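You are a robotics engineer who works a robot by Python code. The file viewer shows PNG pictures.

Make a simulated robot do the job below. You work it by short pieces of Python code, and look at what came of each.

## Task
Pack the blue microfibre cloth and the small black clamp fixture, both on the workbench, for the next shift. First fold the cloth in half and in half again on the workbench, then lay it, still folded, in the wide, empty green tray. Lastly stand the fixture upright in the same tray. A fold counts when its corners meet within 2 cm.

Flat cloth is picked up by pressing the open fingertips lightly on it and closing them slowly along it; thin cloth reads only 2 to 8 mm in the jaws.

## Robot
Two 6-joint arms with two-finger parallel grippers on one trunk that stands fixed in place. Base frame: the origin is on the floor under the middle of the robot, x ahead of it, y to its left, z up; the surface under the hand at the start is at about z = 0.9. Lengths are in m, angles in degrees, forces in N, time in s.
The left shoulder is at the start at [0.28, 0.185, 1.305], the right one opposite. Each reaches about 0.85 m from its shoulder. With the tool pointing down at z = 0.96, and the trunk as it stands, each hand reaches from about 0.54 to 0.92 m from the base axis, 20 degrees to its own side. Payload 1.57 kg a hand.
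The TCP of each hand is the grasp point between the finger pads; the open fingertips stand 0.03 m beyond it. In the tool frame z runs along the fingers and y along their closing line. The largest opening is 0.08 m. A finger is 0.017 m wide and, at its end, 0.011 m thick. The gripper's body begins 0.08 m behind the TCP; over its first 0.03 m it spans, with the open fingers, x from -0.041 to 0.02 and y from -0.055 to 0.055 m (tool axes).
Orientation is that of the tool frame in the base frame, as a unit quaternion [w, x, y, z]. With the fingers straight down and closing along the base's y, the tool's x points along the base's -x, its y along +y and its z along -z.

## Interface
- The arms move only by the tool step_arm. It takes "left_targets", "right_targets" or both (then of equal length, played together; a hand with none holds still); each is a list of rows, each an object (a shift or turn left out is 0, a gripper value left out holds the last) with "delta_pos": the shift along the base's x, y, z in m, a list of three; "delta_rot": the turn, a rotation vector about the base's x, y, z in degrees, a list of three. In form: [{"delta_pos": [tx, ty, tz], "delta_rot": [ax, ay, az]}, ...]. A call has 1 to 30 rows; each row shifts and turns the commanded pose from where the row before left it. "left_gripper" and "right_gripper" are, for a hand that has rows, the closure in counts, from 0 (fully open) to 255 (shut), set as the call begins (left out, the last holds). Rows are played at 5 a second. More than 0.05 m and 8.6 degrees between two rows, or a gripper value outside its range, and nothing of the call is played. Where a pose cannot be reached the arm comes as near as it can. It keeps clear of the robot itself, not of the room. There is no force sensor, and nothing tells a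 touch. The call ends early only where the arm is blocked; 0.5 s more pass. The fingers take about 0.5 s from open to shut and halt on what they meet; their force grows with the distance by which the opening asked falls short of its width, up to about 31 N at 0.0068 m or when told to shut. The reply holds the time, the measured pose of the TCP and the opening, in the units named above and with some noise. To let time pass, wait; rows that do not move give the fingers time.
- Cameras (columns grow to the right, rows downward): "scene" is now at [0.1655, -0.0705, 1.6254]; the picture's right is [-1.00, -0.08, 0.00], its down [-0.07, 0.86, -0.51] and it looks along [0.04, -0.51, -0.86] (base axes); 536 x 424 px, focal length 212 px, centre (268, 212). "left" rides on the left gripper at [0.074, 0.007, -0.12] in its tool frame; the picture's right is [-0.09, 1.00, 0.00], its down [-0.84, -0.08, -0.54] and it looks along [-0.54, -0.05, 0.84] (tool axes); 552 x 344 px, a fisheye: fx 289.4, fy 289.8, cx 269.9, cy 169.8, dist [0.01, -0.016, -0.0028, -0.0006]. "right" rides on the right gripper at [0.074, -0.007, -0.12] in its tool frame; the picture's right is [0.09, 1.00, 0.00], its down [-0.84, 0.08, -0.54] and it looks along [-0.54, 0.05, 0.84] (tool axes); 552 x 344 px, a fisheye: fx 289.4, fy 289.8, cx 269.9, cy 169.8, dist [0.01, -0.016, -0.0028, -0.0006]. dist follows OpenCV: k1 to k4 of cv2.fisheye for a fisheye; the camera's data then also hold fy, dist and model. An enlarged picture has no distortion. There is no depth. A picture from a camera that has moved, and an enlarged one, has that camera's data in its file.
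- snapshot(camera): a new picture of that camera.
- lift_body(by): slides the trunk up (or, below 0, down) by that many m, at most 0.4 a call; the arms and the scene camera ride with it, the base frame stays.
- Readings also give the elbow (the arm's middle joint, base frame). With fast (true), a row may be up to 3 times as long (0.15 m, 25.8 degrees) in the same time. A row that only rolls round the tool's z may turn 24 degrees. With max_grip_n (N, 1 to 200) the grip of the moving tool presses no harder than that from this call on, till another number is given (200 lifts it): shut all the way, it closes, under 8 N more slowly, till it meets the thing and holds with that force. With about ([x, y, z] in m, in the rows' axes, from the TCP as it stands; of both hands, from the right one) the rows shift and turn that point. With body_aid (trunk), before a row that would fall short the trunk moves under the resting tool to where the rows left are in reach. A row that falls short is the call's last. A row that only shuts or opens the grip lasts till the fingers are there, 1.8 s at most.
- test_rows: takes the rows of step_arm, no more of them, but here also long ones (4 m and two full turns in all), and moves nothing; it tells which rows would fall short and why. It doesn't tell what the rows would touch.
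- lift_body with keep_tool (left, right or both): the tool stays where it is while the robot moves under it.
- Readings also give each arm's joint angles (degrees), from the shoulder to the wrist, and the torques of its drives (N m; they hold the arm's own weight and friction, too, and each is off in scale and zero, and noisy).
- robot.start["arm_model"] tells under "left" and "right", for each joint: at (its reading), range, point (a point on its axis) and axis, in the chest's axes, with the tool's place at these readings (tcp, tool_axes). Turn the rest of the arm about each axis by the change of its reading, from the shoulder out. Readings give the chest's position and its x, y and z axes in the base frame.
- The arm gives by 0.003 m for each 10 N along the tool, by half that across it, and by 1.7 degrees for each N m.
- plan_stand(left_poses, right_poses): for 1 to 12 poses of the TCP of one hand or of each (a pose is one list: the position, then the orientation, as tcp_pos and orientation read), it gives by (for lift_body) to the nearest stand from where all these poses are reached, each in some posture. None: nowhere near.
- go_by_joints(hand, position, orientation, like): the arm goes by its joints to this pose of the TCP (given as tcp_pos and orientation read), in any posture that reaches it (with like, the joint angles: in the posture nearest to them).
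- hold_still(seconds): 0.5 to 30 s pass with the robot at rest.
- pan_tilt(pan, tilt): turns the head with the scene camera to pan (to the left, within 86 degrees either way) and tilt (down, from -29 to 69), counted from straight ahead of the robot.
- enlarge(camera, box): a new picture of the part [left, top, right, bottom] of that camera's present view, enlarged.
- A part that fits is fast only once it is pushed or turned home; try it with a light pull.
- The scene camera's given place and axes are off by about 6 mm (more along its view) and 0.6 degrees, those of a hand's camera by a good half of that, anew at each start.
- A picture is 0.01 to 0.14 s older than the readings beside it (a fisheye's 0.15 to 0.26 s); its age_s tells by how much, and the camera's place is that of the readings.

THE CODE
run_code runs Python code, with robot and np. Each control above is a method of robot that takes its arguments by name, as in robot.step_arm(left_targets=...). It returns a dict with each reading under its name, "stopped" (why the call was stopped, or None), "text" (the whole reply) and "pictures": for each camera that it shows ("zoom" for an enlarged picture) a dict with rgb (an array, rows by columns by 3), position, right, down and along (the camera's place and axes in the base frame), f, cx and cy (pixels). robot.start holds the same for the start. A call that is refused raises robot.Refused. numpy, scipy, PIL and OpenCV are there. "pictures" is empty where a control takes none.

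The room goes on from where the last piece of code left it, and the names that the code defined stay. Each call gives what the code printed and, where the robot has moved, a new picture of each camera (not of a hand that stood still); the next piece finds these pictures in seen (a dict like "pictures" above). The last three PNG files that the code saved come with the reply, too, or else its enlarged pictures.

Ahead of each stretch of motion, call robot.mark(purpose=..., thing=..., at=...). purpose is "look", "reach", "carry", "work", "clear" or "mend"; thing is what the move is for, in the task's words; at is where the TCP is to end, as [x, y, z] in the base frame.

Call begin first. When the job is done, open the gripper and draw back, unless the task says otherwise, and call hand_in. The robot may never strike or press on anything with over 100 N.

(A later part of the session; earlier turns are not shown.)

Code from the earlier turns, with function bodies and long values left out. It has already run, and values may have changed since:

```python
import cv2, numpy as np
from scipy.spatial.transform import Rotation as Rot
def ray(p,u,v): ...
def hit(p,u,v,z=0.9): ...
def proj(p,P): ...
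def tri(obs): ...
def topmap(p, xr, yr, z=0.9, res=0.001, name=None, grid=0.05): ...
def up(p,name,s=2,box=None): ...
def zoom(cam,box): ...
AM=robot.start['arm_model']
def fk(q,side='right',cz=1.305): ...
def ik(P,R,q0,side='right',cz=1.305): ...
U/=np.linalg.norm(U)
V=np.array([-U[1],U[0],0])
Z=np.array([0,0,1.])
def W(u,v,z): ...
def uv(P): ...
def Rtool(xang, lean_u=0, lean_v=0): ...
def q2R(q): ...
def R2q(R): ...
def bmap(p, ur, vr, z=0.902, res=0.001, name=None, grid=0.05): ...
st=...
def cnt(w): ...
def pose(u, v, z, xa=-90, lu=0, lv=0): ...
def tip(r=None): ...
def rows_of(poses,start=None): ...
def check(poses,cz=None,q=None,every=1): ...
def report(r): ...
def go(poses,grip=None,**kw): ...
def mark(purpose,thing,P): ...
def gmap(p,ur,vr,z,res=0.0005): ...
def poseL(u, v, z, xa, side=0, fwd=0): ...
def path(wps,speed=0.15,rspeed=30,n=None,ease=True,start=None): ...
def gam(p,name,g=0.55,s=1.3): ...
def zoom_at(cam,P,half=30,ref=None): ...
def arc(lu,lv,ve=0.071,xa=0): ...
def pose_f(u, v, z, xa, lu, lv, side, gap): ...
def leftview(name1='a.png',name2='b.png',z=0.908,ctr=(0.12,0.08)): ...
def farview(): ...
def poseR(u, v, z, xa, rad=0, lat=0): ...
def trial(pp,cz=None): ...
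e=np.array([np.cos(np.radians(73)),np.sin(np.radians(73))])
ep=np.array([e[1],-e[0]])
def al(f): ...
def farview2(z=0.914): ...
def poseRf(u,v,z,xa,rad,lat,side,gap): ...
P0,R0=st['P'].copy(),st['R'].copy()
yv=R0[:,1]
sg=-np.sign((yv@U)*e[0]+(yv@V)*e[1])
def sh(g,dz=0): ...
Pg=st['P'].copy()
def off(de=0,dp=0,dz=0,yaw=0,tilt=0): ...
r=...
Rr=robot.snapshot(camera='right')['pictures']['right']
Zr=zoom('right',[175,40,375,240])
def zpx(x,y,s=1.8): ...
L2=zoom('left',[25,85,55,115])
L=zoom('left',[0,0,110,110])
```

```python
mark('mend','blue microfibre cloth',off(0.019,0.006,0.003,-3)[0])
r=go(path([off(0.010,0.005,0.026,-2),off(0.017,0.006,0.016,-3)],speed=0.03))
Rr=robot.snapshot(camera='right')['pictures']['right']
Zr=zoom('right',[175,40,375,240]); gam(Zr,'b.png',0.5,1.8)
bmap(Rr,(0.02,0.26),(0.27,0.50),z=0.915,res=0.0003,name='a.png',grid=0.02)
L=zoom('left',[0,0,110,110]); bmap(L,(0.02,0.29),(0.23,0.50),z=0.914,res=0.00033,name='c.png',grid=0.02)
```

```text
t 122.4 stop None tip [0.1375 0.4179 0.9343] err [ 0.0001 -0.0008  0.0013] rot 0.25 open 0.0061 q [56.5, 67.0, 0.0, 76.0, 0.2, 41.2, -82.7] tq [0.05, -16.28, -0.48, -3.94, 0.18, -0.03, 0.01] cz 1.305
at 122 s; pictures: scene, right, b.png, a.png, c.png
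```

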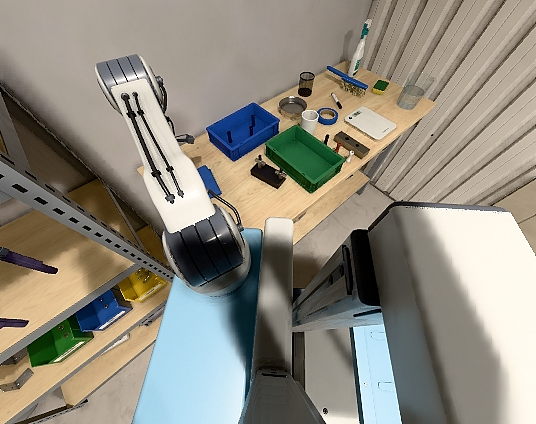

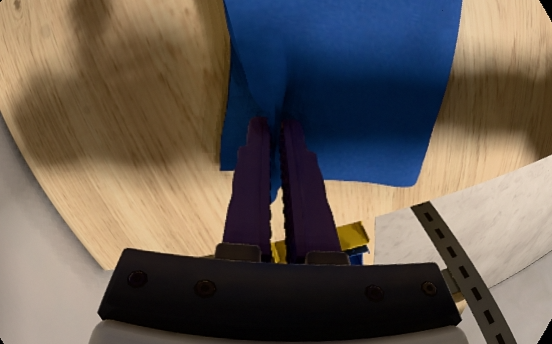

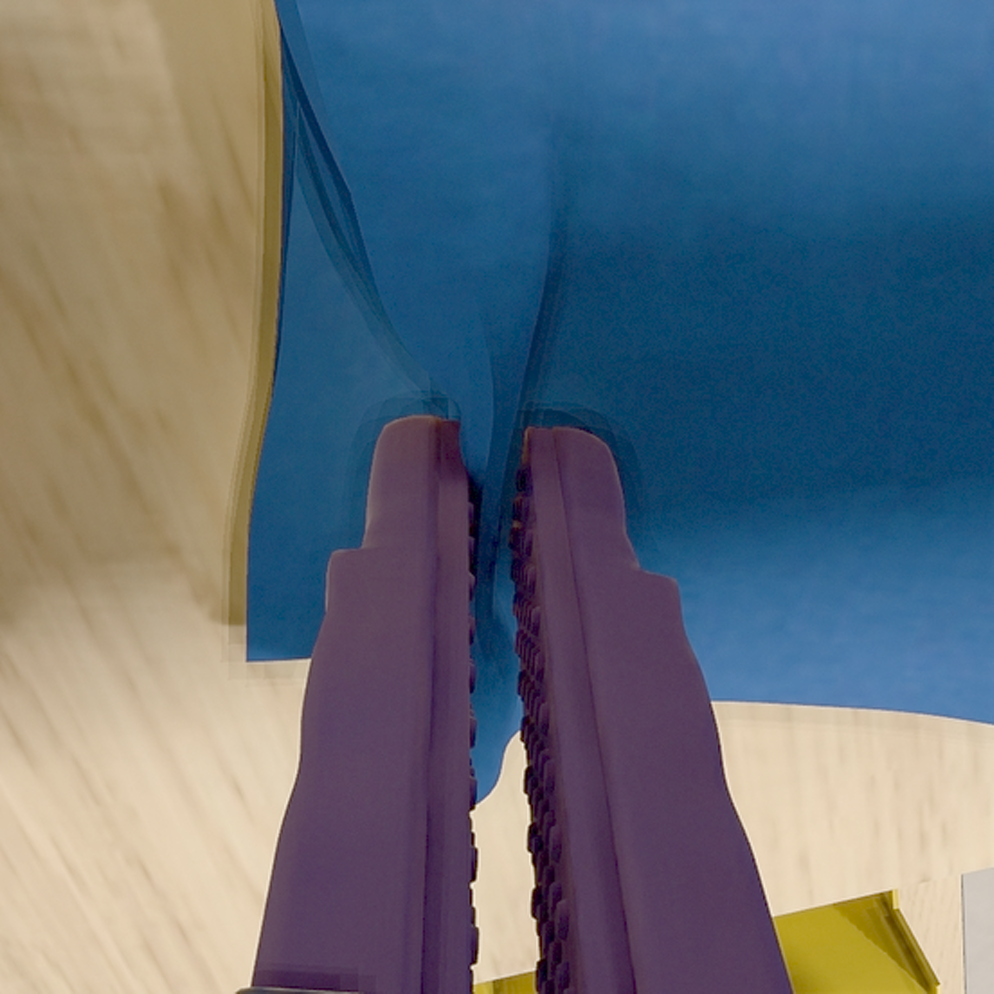

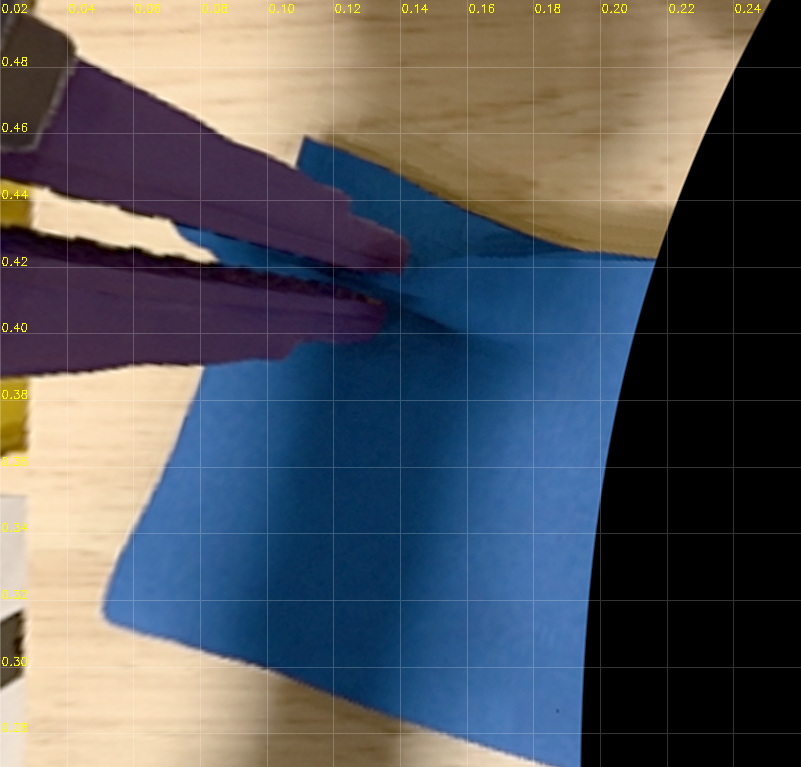

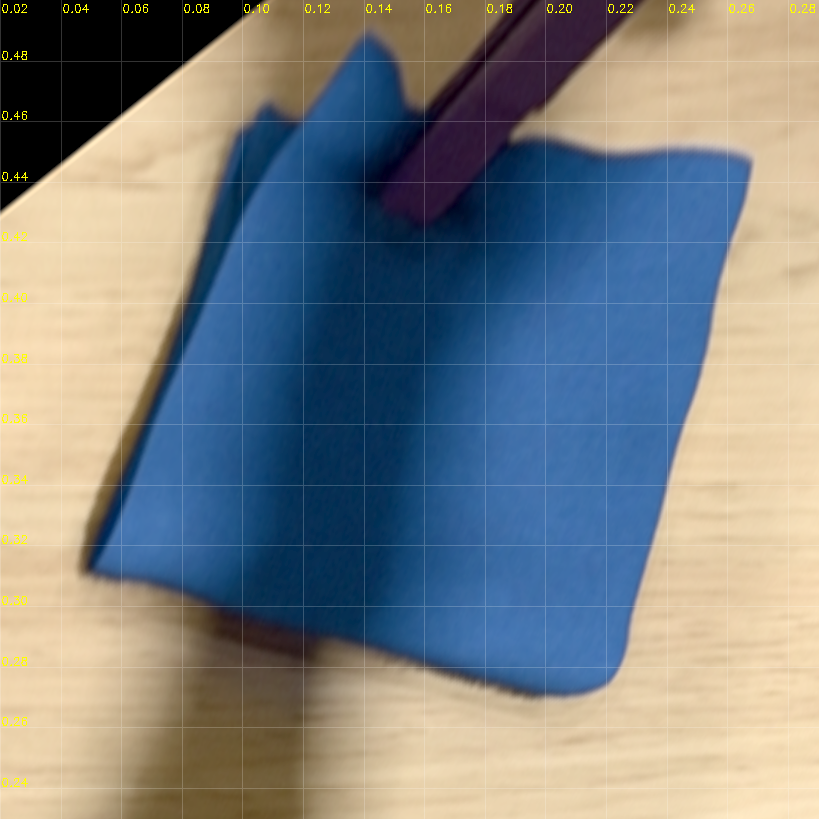

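```python
r=go(path([off(0.0205,0.006,0.002,-3)],speed=0.03))
P1,R1=st['P'].copy(),st['R'].copy(); yv1=R1[:,1]
def op(g,dz=0): return (P1-sg*yv1*(g-0.007)/2+dz*Z,R1)
mark('clear','blue microfibre cloth',op(0.06,0.003)[0])
r=go([op(0.022,0.001),op(0.03,0.001)],grip=cnt(0.03))
r=go([op(0.05,0.002),op(0.06,0.003),op(0.06,0.003)],grip=cnt(0.06))
Rr=robot.snapshot(camera='right')['pictures']['right']
Zr=zoom('right',[175,40,375,240]); gam(Zr,'b.png',0.5,1.8)
bmap(Rr,(0.02,0.28),(0.27,0.50),z=0.918,res=0.0003,name='a.png',grid=0.02)
L=zoom('left',[0,0,110,110]); bmap(L,(0.02,0.29),(0.23,0.50),z=0.914,res=0.00033,name='c.png',grid=0.02)
```

```text
t 123.4 stop None tip [0.1392 0.4207 0.9214] err [-0.0008 -0.0008  0.0024] rot 0.25 open 0.0061 q [56.6, 69.5, 0.0, 73.6, 0.2, 41.2, -82.7] tq [0.47, -16.27, -0.63, -3.75, 0.09, -0.11, -0.04] cz 1.305
t 124.2 stop None tip [0.142  0.4323 0.9206] err [ 0.0006 -0.0007  0.0014] rot 0.35 open 0.0301 q [56.7, 71.2, 0.0, 69.4, 0.2, 43.7, -82.9] tq [0.31, -16.72, -0.51, -3.93, 0.05, 0.1, -0.09] cz 1.305
t 125.0 stop None tip [0.1484 0.446  0.9211] err [-0.0005 -0.0012  0.0009] rot 0.31 open 0.0598 q [56.9, 73.4, 0.0, 63.5, 0.2, 47.4, -83.1] tq [0.48, -17.02, -0.44, -4.26, 0.04, 0.12, -0.12] cz 1.305
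at 125 s; pictures: scene, right, b.png, a.png, c.png
```

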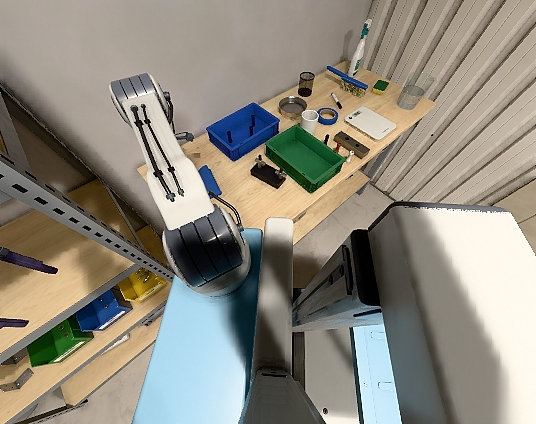

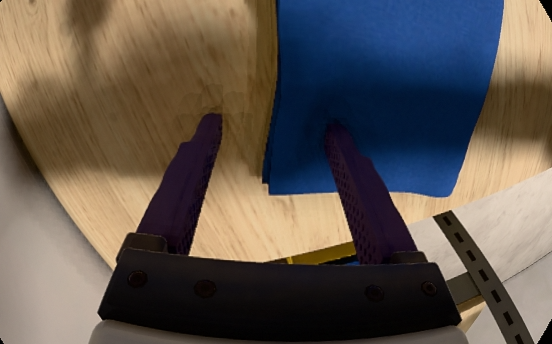

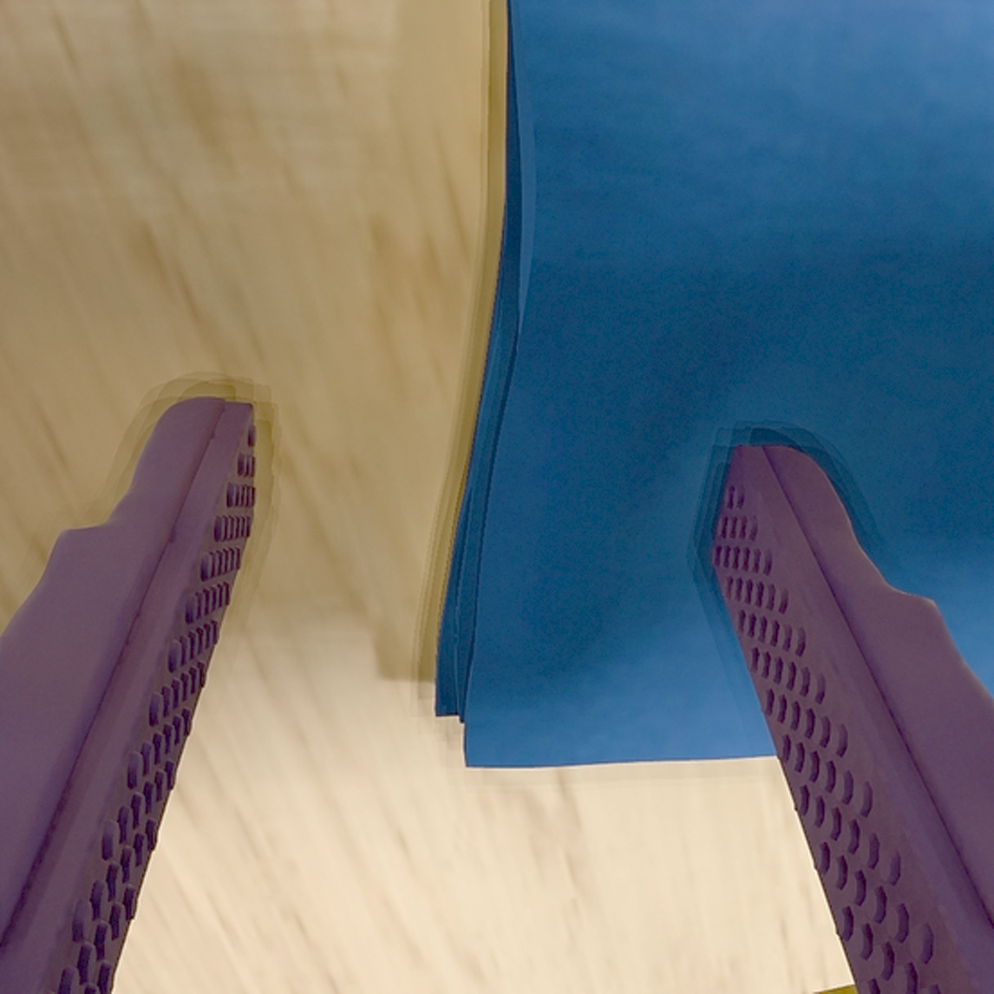

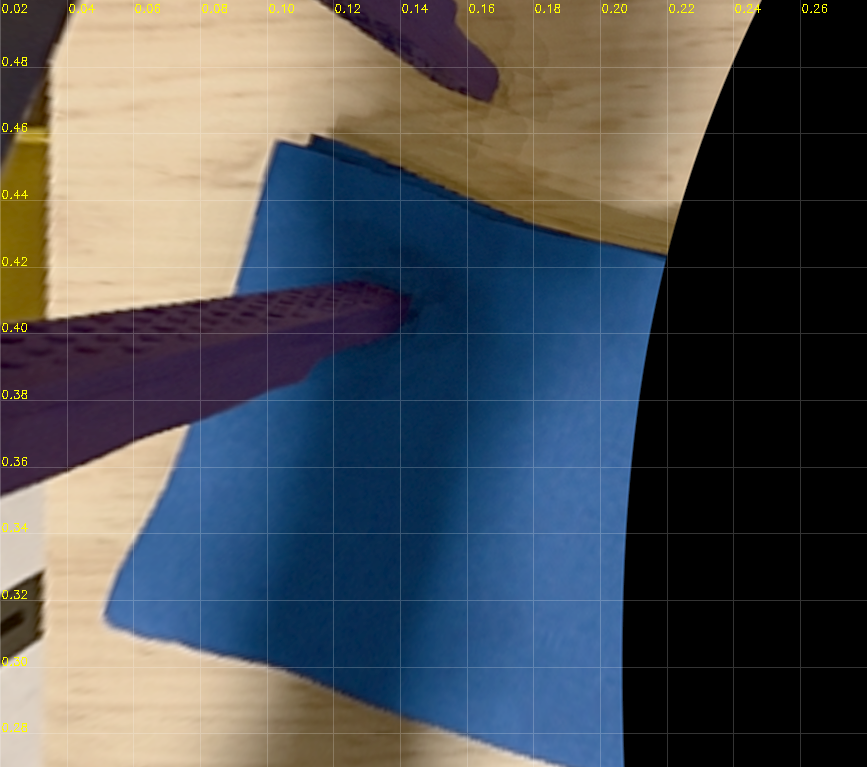

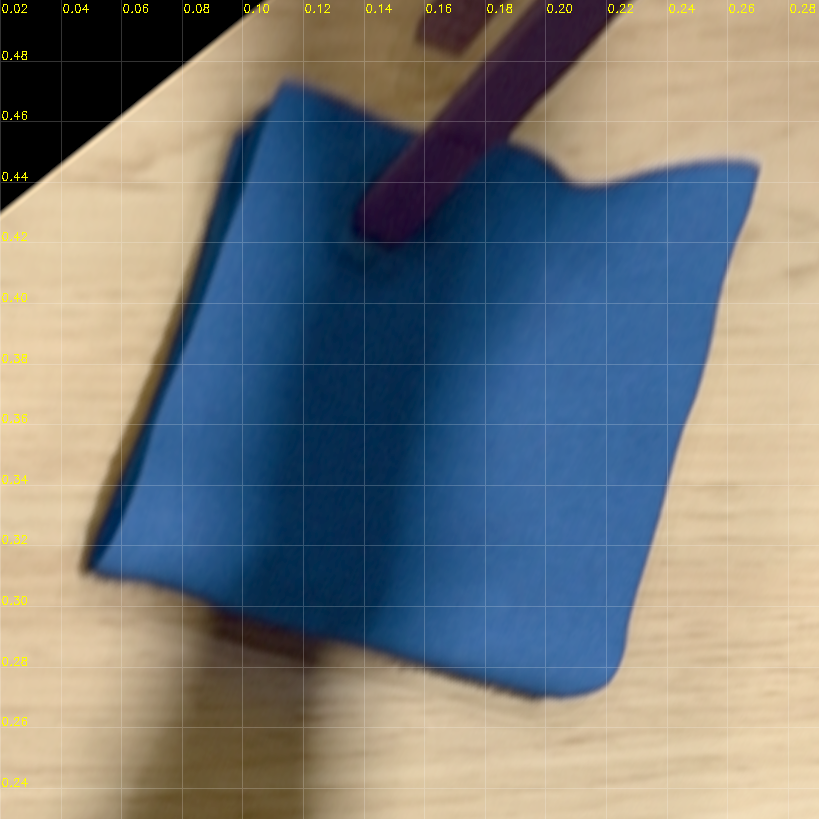

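```python
S1=zoom('scene',[170,145,240,215]); gam(S1,'a.png',0.55,1.4)
S2=zoom('scene',[255,115,355,200]); gam(S2,'b.png',0.6,1.7)
S3=zoom('scene',[240,145,295,195]); gam(S3,'c.png',0.5,1.5)
print(S2['rgb'].shape,S3['rgb'].shape,uv(np.array(S2['position'])))
```

```text
(424, 536, 3) (424, 536, 3) [ 0.0265 -0.2338  1.6254]
at 125 s; pictures: a.png, b.png, c.png
```

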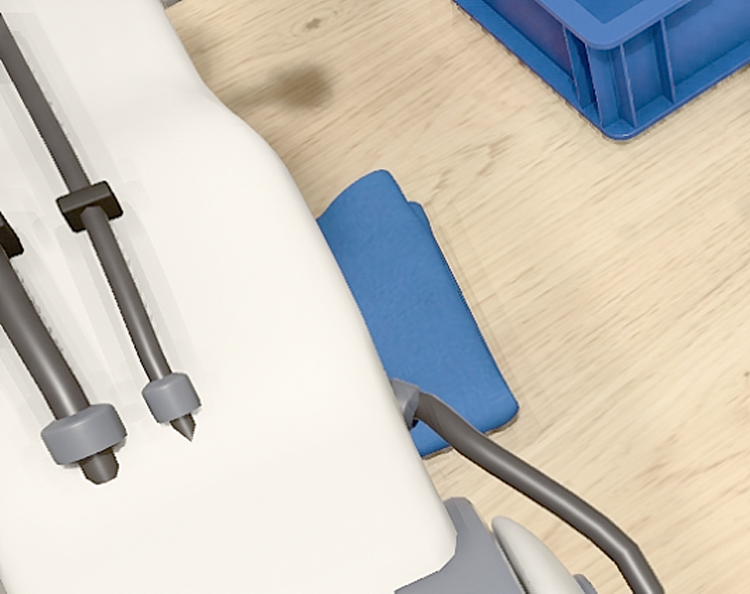

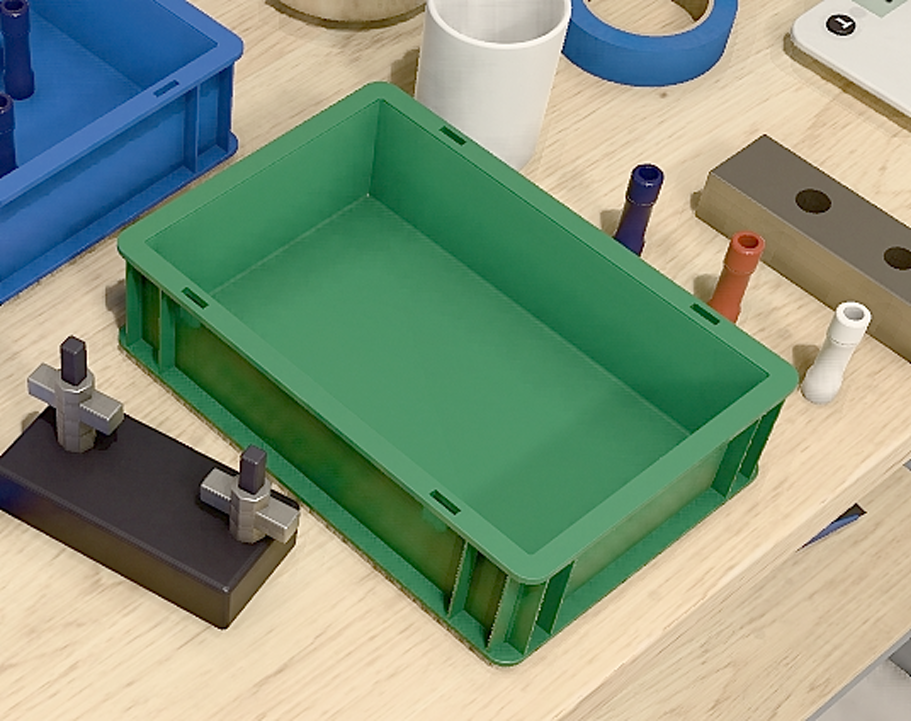

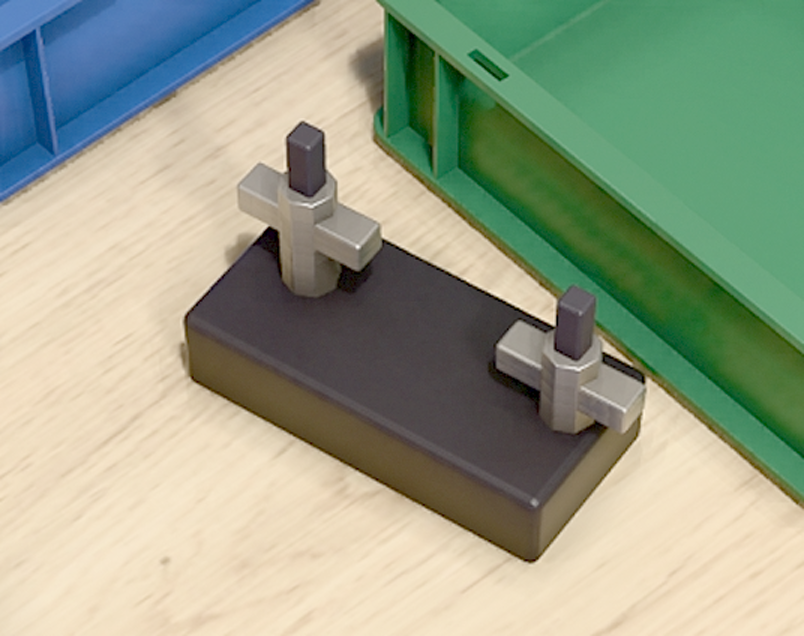

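```python
cor=np.array([-0.012,-0.017,0])
def hs(p,x,y,z,s): return (uv(hit(p,x/s,y/s,z))+cor).round(4)
for z in (0.925,0.935,0.945): print('M1',z,hs(S1,385,174,z,1.4))
for z in (0.908,0.915): print('M2',z,hs(S1,418,206,z,1.4))
Lm=zoom('left',[5,65,55,115]); gam(Lm,'a.png',0.55,1.5)
# tray height from vertical edges
for top,bot in (((535,583),(505,665)),((122,250),(120,345)),((380,98),(369,194))):
    b=hs(S2,*bot,0.902,1.7); best=min(np.arange(0.94,1.0,0.001),key=lambda z:np.linalg.norm(hs(S2,*top,z,1.7)[:2]-b[:2])); print(b,best,hs(S2,*top,best,1.7))
for z in (0.975,):
    for n,pt in (('in',(146,243)),('in',(380,98)),('in',(769,375)),('in',(530,556))): print(n,z,hs(S2,*pt,z,1.7))
for z in (0.903,0.906): print('floor corner',hs(S2,369,194,z,1.7),'floor edge',hs(S2,690,432,z,1.7),hs(S2,215,290,z,1.7))
print('fixture')
for n,pt,z in (('bot',(190,378),0.901),('bot',(535,561),0.901),('bot',(640,432),0.901)): print(n,hs(S3,*pt,z,1.5))
for z in (0.924,0.927,0.93):
    print(z,[hs(S3,*pt,z,1.5)[:2] for pt in ((187,316),(535,505),(645,377),(272,228))],'posts',[hs(S3,*pt,z,1.5)[:2] for pt in ((310,277),(566,413))])
for z in (0.985,0.99,0.9965): print(z,[hs(S3,*pt,z,1.5)[:2] for pt in ((305,133),(577,297))])
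for z in (0.955,0.962): print('bars',z,[hs(S3,*pt,z,1.5)[:2] for pt in ((250,176),(370,232),(508,335),(633,395))])
```

```text
M1 0.925 [0.2461 0.4229 0.925 ]
M1 0.935 [0.2428 0.4133 0.935 ]
M1 0.945 [0.2394 0.4037 0.945 ]
M2 0.908 [0.2522 0.4084 0.908 ]
M2 0.915 [0.2499 0.402  0.915 ]
[0.4958 0.0199 0.902 ] 0.968 [0.497  0.0177 0.968 ]
[0.4979 0.3116 0.902 ] 0.97 [0.4988 0.31   0.97  ]
[0.6903 0.3067 0.902 ] 0.968 [0.6898 0.3076 0.968 ]
in 0.975 [0.508  0.3013 0.975 ]
in 0.975 [0.6826 0.3017 0.975 ]
in 0.975 [0.6763 0.0256 0.975 ]
in 0.975 [0.5019 0.027  0.975 ]
floor corner [0.6893 0.3059 0.903 ] floor edge [0.6842 0.058  0.903 ] [0.5663 0.3075 0.903 ]
floor corner [0.6865 0.3036 0.906 ] floor edge [0.6814 0.0567 0.906 ] [0.5641 0.3051 0.906 ]
fixture
bot [0.3726 0.2673 0.901 ]
bot [0.4085 0.1287 0.901 ]
bot [0.4735 0.1452 0.901 ]
0.924 [array([0.378 , 0.2731]), array([0.4116, 0.1334]), array([0.4769, 0.1487]), array([0.4263, 0.285 ])] posts [array([0.4213, 0.2586]), array([0.446, 0.155])]
0.927 [array([0.3764, 0.2708]), array([0.4099, 0.1317]), array([0.4749, 0.147 ]), array([0.4245, 0.2827])] posts [array([0.4196, 0.2564]), array([0.4442, 0.1533])]
0.93 [array([0.3749, 0.2686]), array([0.4082, 0.1301]), array([0.4729, 0.1453]), array([0.4228, 0.2804])] posts [array([0.4179, 0.2542]), array([0.4423, 0.1515])]
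0.985 [array([0.4259, 0.2635]), array([0.4436, 0.1518])]
0.99 [array([0.4227, 0.2595]), array([0.4402, 0.1487])]
0.9965 [array([0.4185, 0.2543]), array([0.4359, 0.1446])]
bars 0.955 [array([0.4179, 0.2846]), array([0.4316, 0.238 ]), array([0.4354, 0.1737]), array([0.4483, 0.1282])]
bars 0.962 [array([0.4137, 0.279 ]), array([0.4272, 0.2329]), array([0.431 , 0.1693]), array([0.4437, 0.1242])]
at 125 s; pictures: a.png
```

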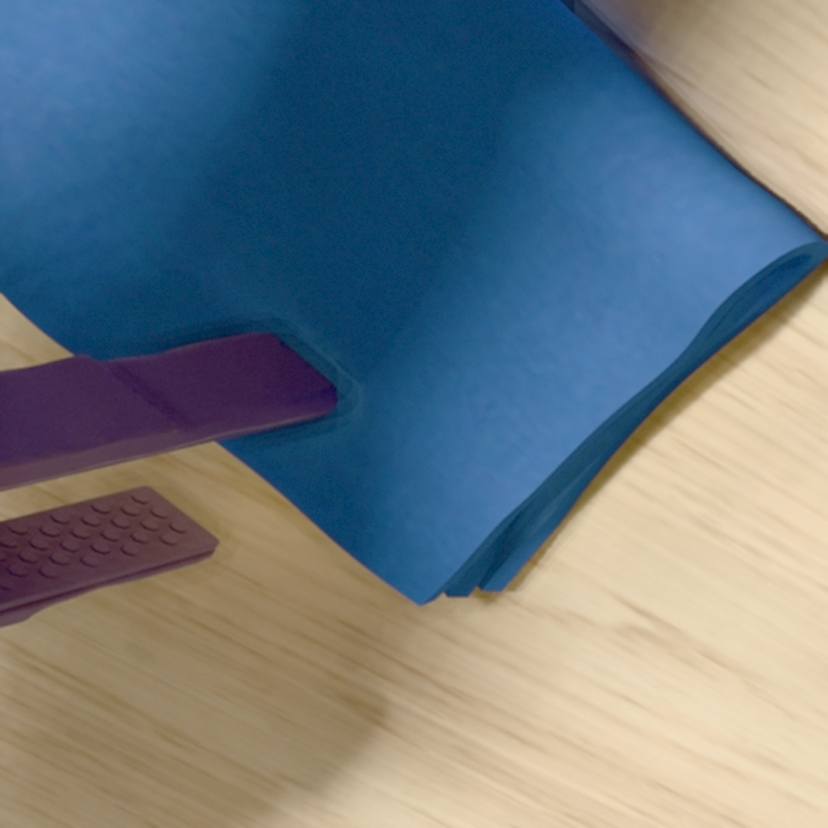

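```python
print('spine right',[hs(S1,517,408,z,1.4) for z in (0.91,0.918,0.925)])
p_,R_,pts=fk(st['q']); print('tip',uv(p_+0.03*R_[:,2]),'joints',[uv(x).round(3) for x in pts])
print(AM['right']['range'])
def reach(u,v,z,xa,lu,lv,cz,q0=(108,75,0,40,0,60,-130)):
    P,R=pose(u,v,z,xa,lu,lv); q,er,a=ik(P,R,q0,cz=cz); w=fk(q,cz=cz)[2][5]
    return q.round(0),round(er*1000,1),round(a,1),round(float(np.linalg.norm(w-np.array([0.2801,-0.185,cz]))),3)
for cz in (1.305,1.25,1.2):
    print('cz',cz)
    for a in ((0.594,0.06,1.10,0,0,20),(0.594,0.05,1.01,0,0,22),(0.594,0.09,0.96,0,0,16),(0.594,0.135,0.92,0,0,10),(0.594,0.165,0.915,0,0,8),(0.594,0.135,0.92,0,-8,10)):
        print('  ',a,reach(*a,cz))
    for a in ((0.598,0.253,0.915,0,-10,0),(0.598,0.253,0.915,0,-15,0),(0.598,0.253,1.01,0,-15,0),(0.598,0.253,0.915,0,-20,0)):
        print('  fx',a,reach(*a,cz))
Ls=robot.snapshot(camera='left')['pictures']['left']; gam(Ls,'a.png',0.7,1.7)
Ss=zoom('scene',[0,150,220,400]); gam(Ss,'b.png',0.7,1.7)
```

```text
spine right [array([0.2145, 0.2641, 0.91  ]), array([0.2123, 0.2583, 0.918 ]), array([0.2103, 0.2533, 0.925 ])]
tip [0.1465 0.4456 0.9223] joints [array([ 0.029, -0.072,  1.205]), array([ 0.029, -0.072,  1.305]), array([0.05 , 0.02 , 1.333]), array([0.101, 0.245, 1.365]), array([0.121, 0.332, 1.321]), array([0.151, 0.464, 1.177]), array([0.15 , 0.459, 1.107])]
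[[-112.0, 112.0], [-18.0, 155.0], [0.0, 0.0], [2.0, 147.0], [-164.0, 164.0], [-115.0, 115.0], [-172.0, 172.0]]
cz 1.305
   (0.594, 0.06, 1.1, 0, 0, 20) (array([ 112.,   68.,    0.,   40.,  -20.,   80., -153.]), np.float64(4.0), np.float64(1.2), 0.606)
   (0.594, 0.05, 1.01, 0, 0, 22) (array([ 112.,   77.,    0.,   39.,  -23.,   74., -150.]), np.float64(4.8), np.float64(1.4), 0.608)
   (0.594, 0.09, 0.96, 0, 0, 16) (array([ 112.,   86.,    0.,   27.,  -15.,   73., -152.]), np.float64(0.0), np.float64(0.0), 0.619)
   (0.594, 0.135, 0.92, 0, 0, 10) (array([ 110.,   96.,    0.,   13.,   -9.,   74., -153.]), np.float64(3.9), np.float64(1.3), 0.624)
   (0.594, 0.165, 0.915, 0, 0, 8) (array([ 108.,   96.,    0.,   13.,   -8.,   72., -152.]), np.float64(8.2), np.float64(2.6), 0.624)
   (0.594, 0.135, 0.92, 0, -8, 10) (array([ 109.,   83.,    0.,   44.,  -16.,   52., -145.]), np.float64(0.0), np.float64(0.0), 0.602)
  fx (0.598, 0.253, 0.915, 0, -10, 0) (array([ 102.,   97.,    0.,   13.,   -6.,   61., -146.]), np.float64(4.2), np.float64(1.3), 0.624)
  fx (0.598, 0.253, 0.915, 0, -15, 0) (array([ 101.,   89.,    0.,   31.,  -11.,   48., -141.]), np.float64(0.0), np.float64(0.0), 0.616)
  fx (0.598, 0.253, 1.01, 0, -15, 0) (array([ 101.,   74.,    0.,   44.,  -11.,   50., -141.]), np.float64(0.0), np.float64(0.0), 0.601)
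  fx (0.598, 0.253, 0.915, 0, -20, 0) (array([ 100.,   84.,    0.,   45.,  -19.,   36., -132.]), np.float64(0.0), np.float64(0.0), 0.6)
cz 1.25
   (0.594, 0.06, 1.1, 0, 0, 20) (array([ 112.,   65.,    0.,   35.,  -20.,   87., -156.]), np.float64(4.0), np.float64(1.2), 0.612)
   (0.594, 0.05, 1.01, 0, 0, 22) (array([ 112.,   71.,    0.,   41.,  -22.,   77., -151.]), np.float64(4.8), np.float64(1.4), 0.605)
   (0.594, 0.09, 0.96, 0, 0, 16) (array([ 112.,   78.,    0.,   35.,  -15.,   74., -152.]), np.float64(0.0), np.float64(0.0), 0.612)
   (0.594, 0.135, 0.92, 0, 0, 10) (array([ 110.,   89.,    0.,   18.,   -9.,   78., -154.]), np.float64(0.0), np.float64(0.0), 0.623)
   (0.594, 0.165, 0.915, 0, 0, 8) (array([ 108.,   91.,    0.,   13.,   -7.,   78., -153.]), np.float64(3.9), np.float64(1.3), 0.624)
   (0.594, 0.135, 0.92, 0, -8, 10) (array([ 109.,   74.,    0.,   50.,  -16.,   54., -146.]), np.float64(0.0), np.float64(0.0), 0.592)
  fx (0.598, 0.253, 0.915, 0, -10, 0) (array([ 102.,   89.,    0.,   19.,   -6.,   64., -146.]), np.float64(0.0), np.float64(0.0), 0.623)
  fx (0.598, 0.253, 0.915, 0, -15, 0) (array([ 101.,   79.,    0.,   41.,  -11.,   48., -141.]), np.float64(0.0), np.float64(0.0), 0.605)
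  fx (0.598, 0.253, 1.01, 0, -15, 0) (array([ 101.,   68.,    0.,   46.,  -10.,   54., -142.]), np.float64(0.0), np.float64(0.0), 0.599)
  fx (0.598, 0.253, 0.915, 0, -20, 0) (array([ 100.,   75.,    0.,   52.,  -18.,   38., -133.]), np.float64(0.0), np.float64(0.0), 0.589)
cz 1.2
   (0.594, 0.06, 1.1, 0, 0, 20) (array([ 112.,   66.,    0.,   24.,  -20.,   98., -159.]), np.float64(4.0), np.float64(1.2), 0.621)
   (0.594, 0.05, 1.01, 0, 0, 22) (array([ 112.,   67.,    0.,   40.,  -22.,   82., -153.]), np.float64(4.8), np.float64(1.4), 0.606)
   (0.594, 0.09, 0.96, 0, 0, 16) (array([ 112.,   72.,    0.,   37.,  -15.,   78., -154.]), np.float64(0.0), np.float64(0.0), 0.611)
   (0.594, 0.135, 0.92, 0, 0, 10) (array([ 110.,   80.,    0.,   27.,   -9.,   77., -154.]), np.float64(0.0), np.float64(0.0), 0.619)
   (0.594, 0.165, 0.915, 0, 0, 8) (array([ 108.,   87.,    0.,   13.,   -7.,   83., -153.]), np.float64(1.9), np.float64(0.6), 0.624)
   (0.594, 0.135, 0.92, 0, -8, 10) (array([ 109.,   68.,    0.,   53.,  -15.,   57., -147.]), np.float64(0.0), np.float64(0.0), 0.587)
  fx (0.598, 0.253, 0.915, 0, -10, 0) (array([ 102.,   80.,    0.,   29.,   -6.,   63., -146.]), np.float64(0.0), np.float64(0.0), 0.618)
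  fx (0.598, 0.253, 0.915, 0, -15, 0) (array([ 101.,   73.,    0.,   45.,  -11.,   50., -141.]), np.float64(0.0), np.float64(0.0), 0.6)
  fx (0.598, 0.253, 1.01, 0, -15, 0) (array([ 101.,   64.,    0.,   44.,   -9.,   60., -143.]), np.float64(0.0), np.float64(0.0), 0.601)
  fx (0.598, 0.253, 0.915, 0, -20, 0) (array([ 100.,   69.,    0.,   55.,  -17.,   41., -135.]), np.float64(0.0), np.float64(0.0), 0.583)
at 125 s; pictures: a.png, b.png
```

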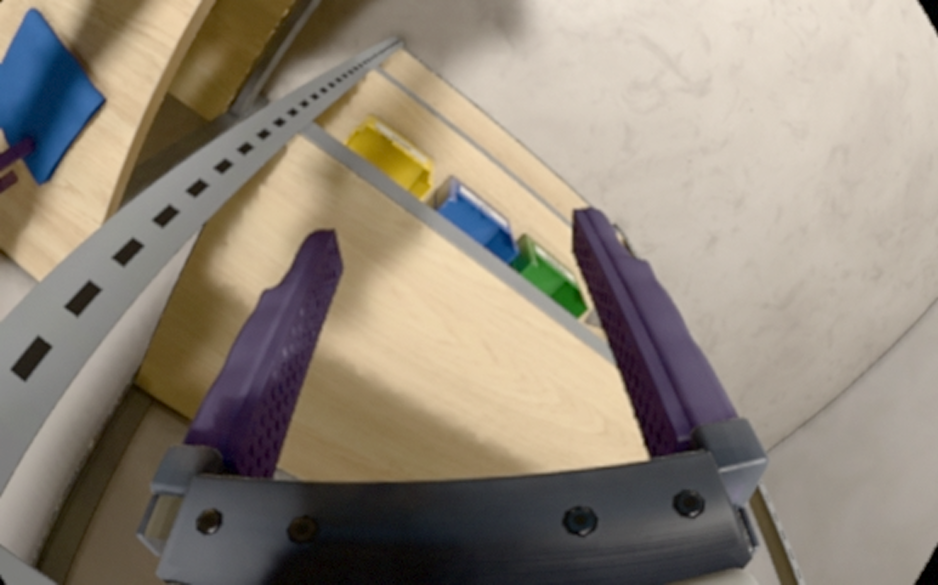

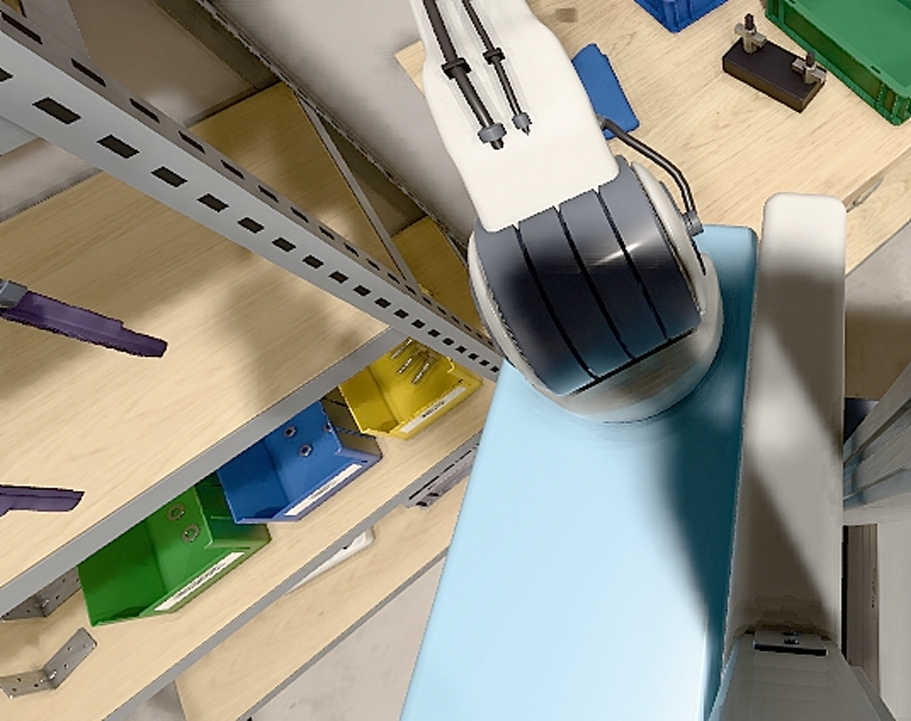

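```python
Eg=np.array([0.174,0.4365]); gap=0.062; TH=10
cg=Eg+0.005*e-gap/2*np.cos(np.radians(TH))*e
print(cg)
p1=poseL(0.152,0.440,0.948,-19,0,-6); p2=poseL(cg[0]+0.002,cg[1]+0.006,0.958,-17,0,-TH)
print('wrist lean dir',uv(p2[0])-uv(p2[0]+0.03*p2[1][:,2]))
pp=path([p1,p2],speed=0.07)
check(pp,every=3)
mark('clear','blue microfibre cloth',p2[0])
r=go(pp,grip=cnt(gap))
robot.hold_still(seconds=1.0)
Rr=robot.snapshot(camera='right')['pictures']['right']; gam(Rr,'a.png',0.55,1.8)
bmap(Rr,(0.02,0.29),(0.23,0.50),z=0.914,res=0.00033,name='b.png',grid=0.02)
L=zoom('left',[0,0,110,110]); bmap(L,(0.02,0.29),(0.23,0.50),z=0.914,res=0.00033,name='c.png',grid=0.02)
```

```text
[0.1665 0.4121]
wrist lean dir [0.0015 0.005  0.0295]
0 tip [0.148 0.445 0.93 ] q [ 57.  72.   0.  64.   0.  48. -84.] err 0.0 0.0 elb [0.1  0.24 1.37]
3 tip [0.162 0.426 0.957] q [ 59.  70.   0.  64.   1.  55. -88.] err 0.0 0.0 elb [0.11 0.24 1.39]
4 tip [0.169 0.418 0.958] q [ 60.  70.   0.  65.   0.  56. -89.] err 0.0 0.0 elb [0.12 0.24 1.39]
t 126.6 stop None tip [0.1683 0.4189 0.9589] err [ 0.0007 -0.0004  0.001 ] rot 0.11 open 0.0619 q [60.0, 69.4, 0.0, 64.7, 0.2, 56.0, -89.1] tq [0.29, -16.77, -0.52, -4.17, -0.06, 0.23, -0.11] cz 1.305
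at 128 s; pictures: scene, right, a.png, b.png, c.png
```

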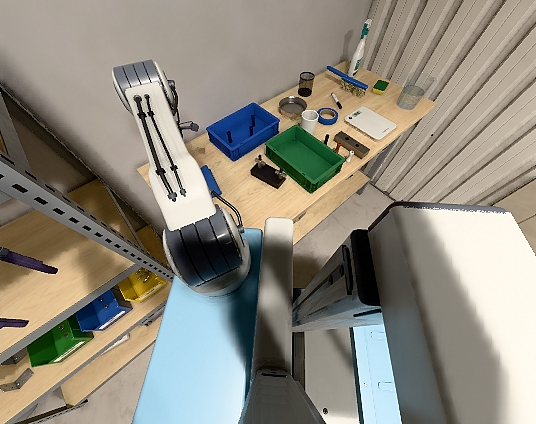

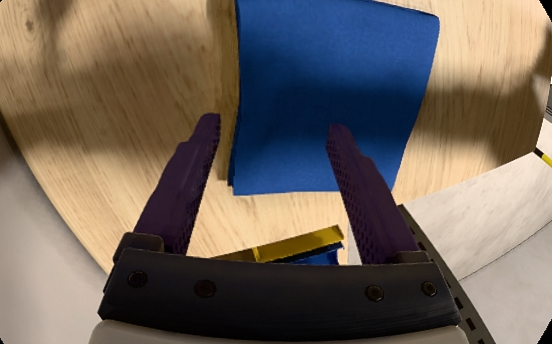

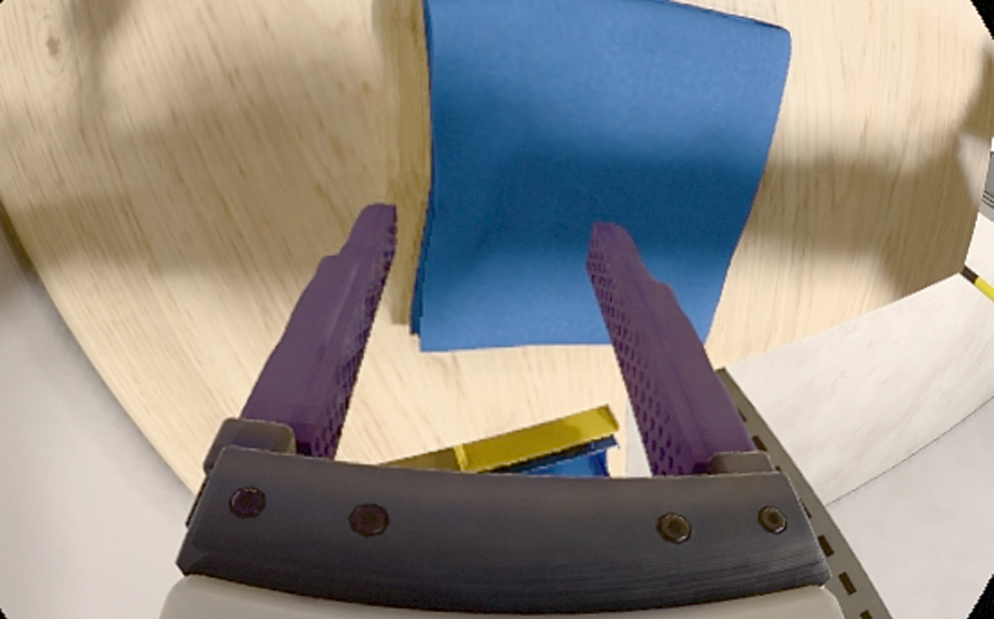

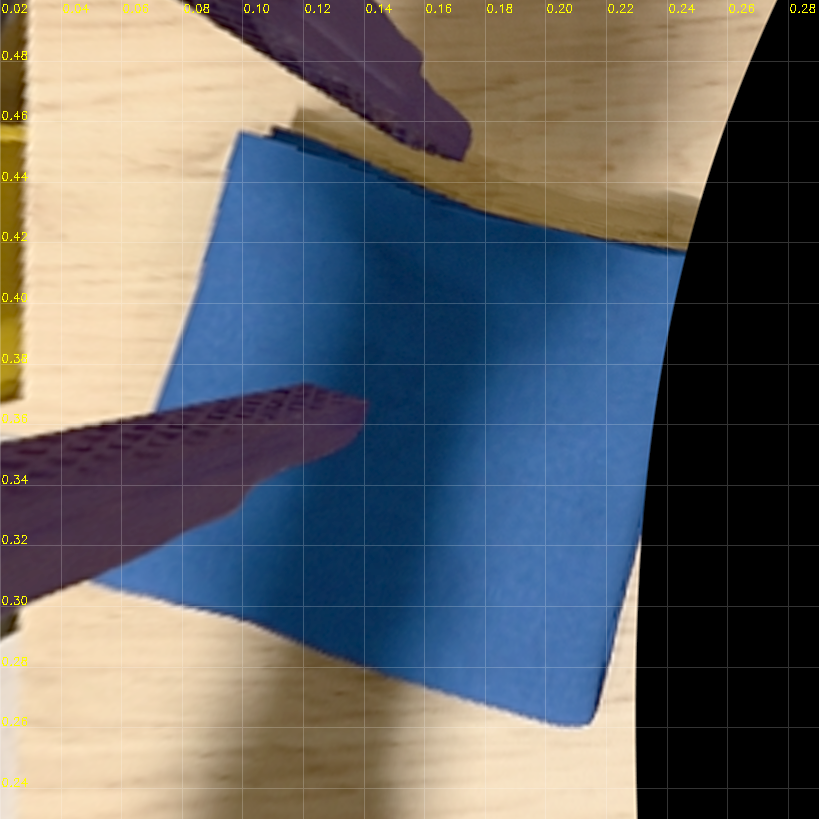

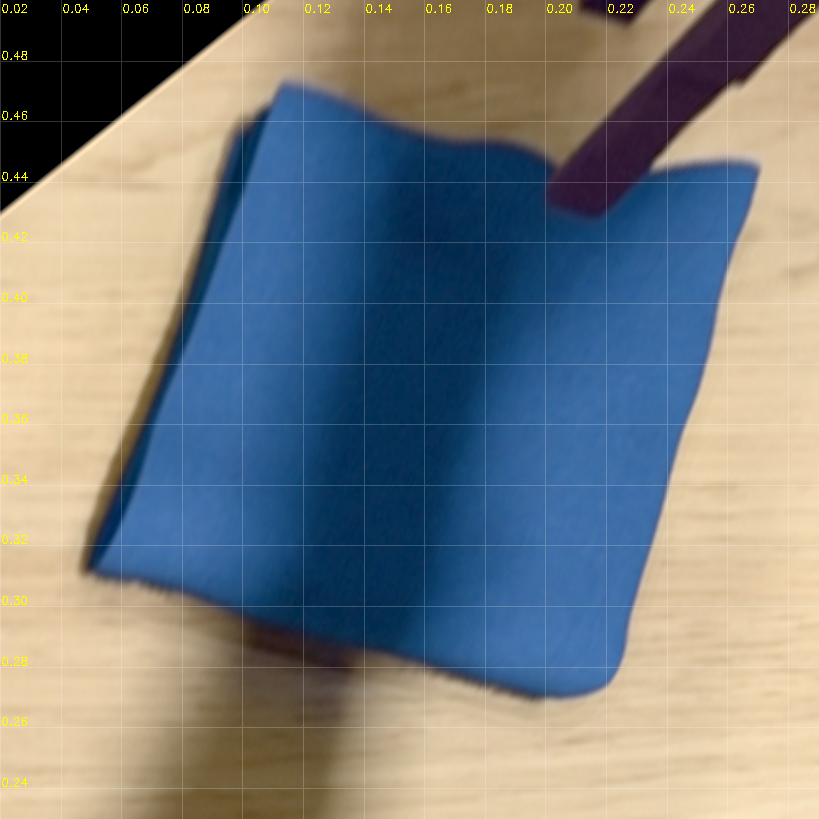

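```python
Za=zoom('right',[195,0,295,100]); gam(Za,'a.png',0.45,1.7)
Zb=zoom('right',[190,100,290,200]); gam(Zb,'b.png',0.45,1.7)
print(uv(np.array(Zb['position'])))
for n,pt in (('edge',W(0.174,0.4365,0.914)),('edge2',W(0.174,0.43,0.904))): print(n,proj(Za,pt)*1.7,proj(Zb,pt)*1.7)
S1=zoom('scene',[180,150,235,205]); gam(S1,'c.png',0.55,1.6)
```

```text
[0.2484 0.4283 1.1065]
edge [[403.27   995.9611]] [[409.55    85.5683]]
edge2 [[461.708  940.7714]] [[480.2169  18.8295]]
at 128 s; pictures: a.png, b.png, c.png
```

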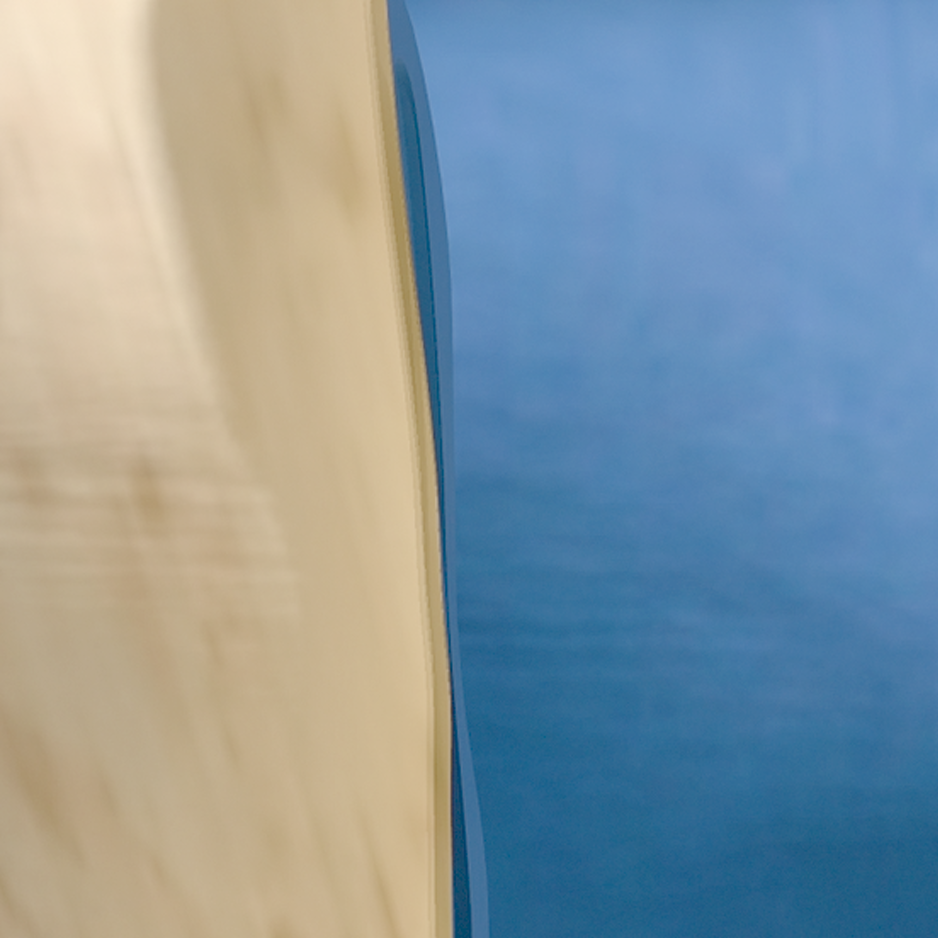

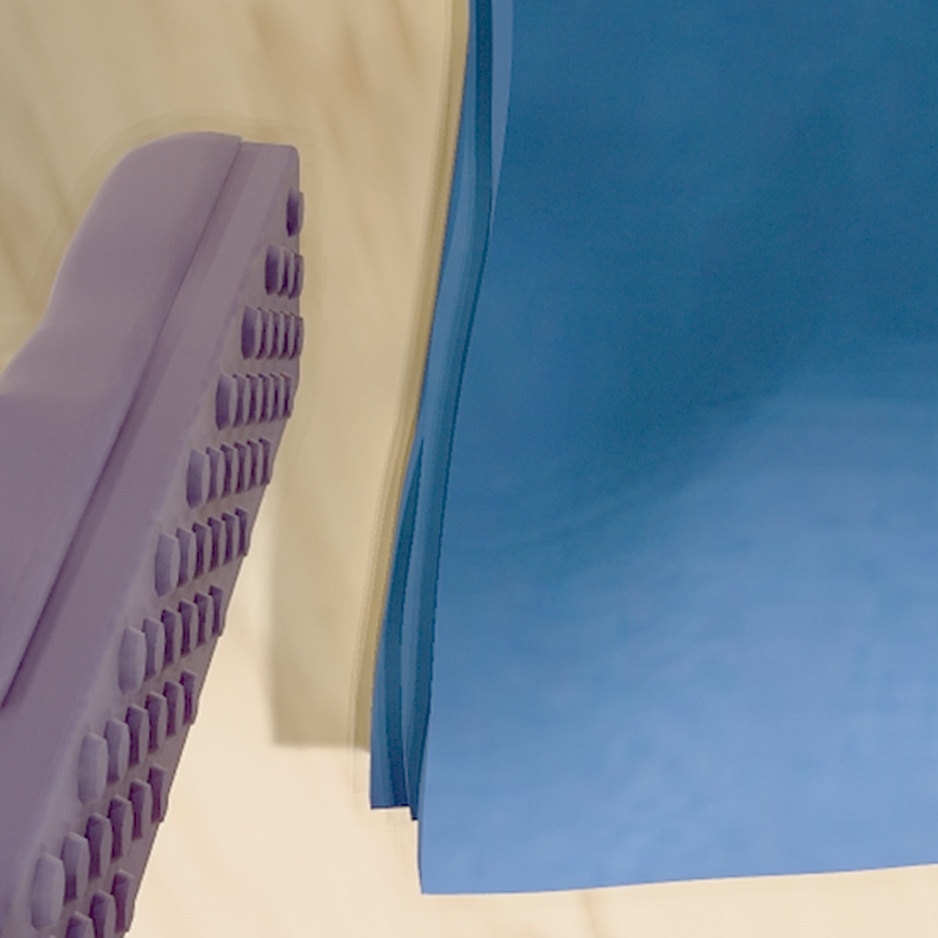

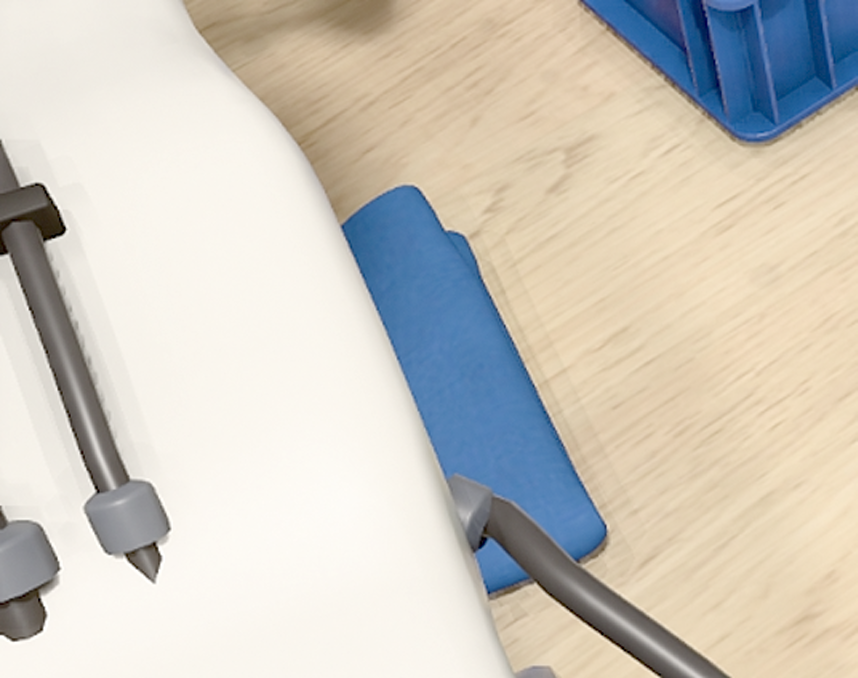

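```python
Eg=np.array([0.174,0.4325]); gap=0.062
Pin=Eg+0.006*e-gap*np.cos(np.radians(10))*e
def pin(g,th,zin,P=None,xa=-17,side=0):
    P=Pin if P is None else P
    a=np.radians(xa+90); d=np.array([np.cos(a),np.sin(a)]); t=np.radians(th)
    c=P+g/2*np.cos(t)*d
    return poseL(c[0],c[1],zin-g/2*np.sin(t),xa,side,-th)
print(Pin)
pd=pin(gap,10,0.9130-0.0018)
pp=path([pin(gap,10,0.935),pd],speed=0.05)
mark('reach','blue microfibre cloth',pd[0])
r=go(pp)
Zb=zoom('right',[175,40,375,240]); gam(Zb,'a.png',0.45,1.7)
L=zoom('left',[0,30,90,120]); gam(L,'b.png',0.55,1.6)
```

```text
[0.1579 0.3798]
t 129.5 stop None tip [0.1661 0.4087 0.9089] err [0.0003 0.0007 0.003 ] rot 0.08 open 0.0622 q [60.1, 75.1, 0.0, 63.6, 0.2, 51.4, -89.2] tq [0.16, -16.19, -0.37, -3.83, 0.07, -0.05, -0.07] cz 1.305
at 129 s; pictures: scene, right, a.png, b.png
```

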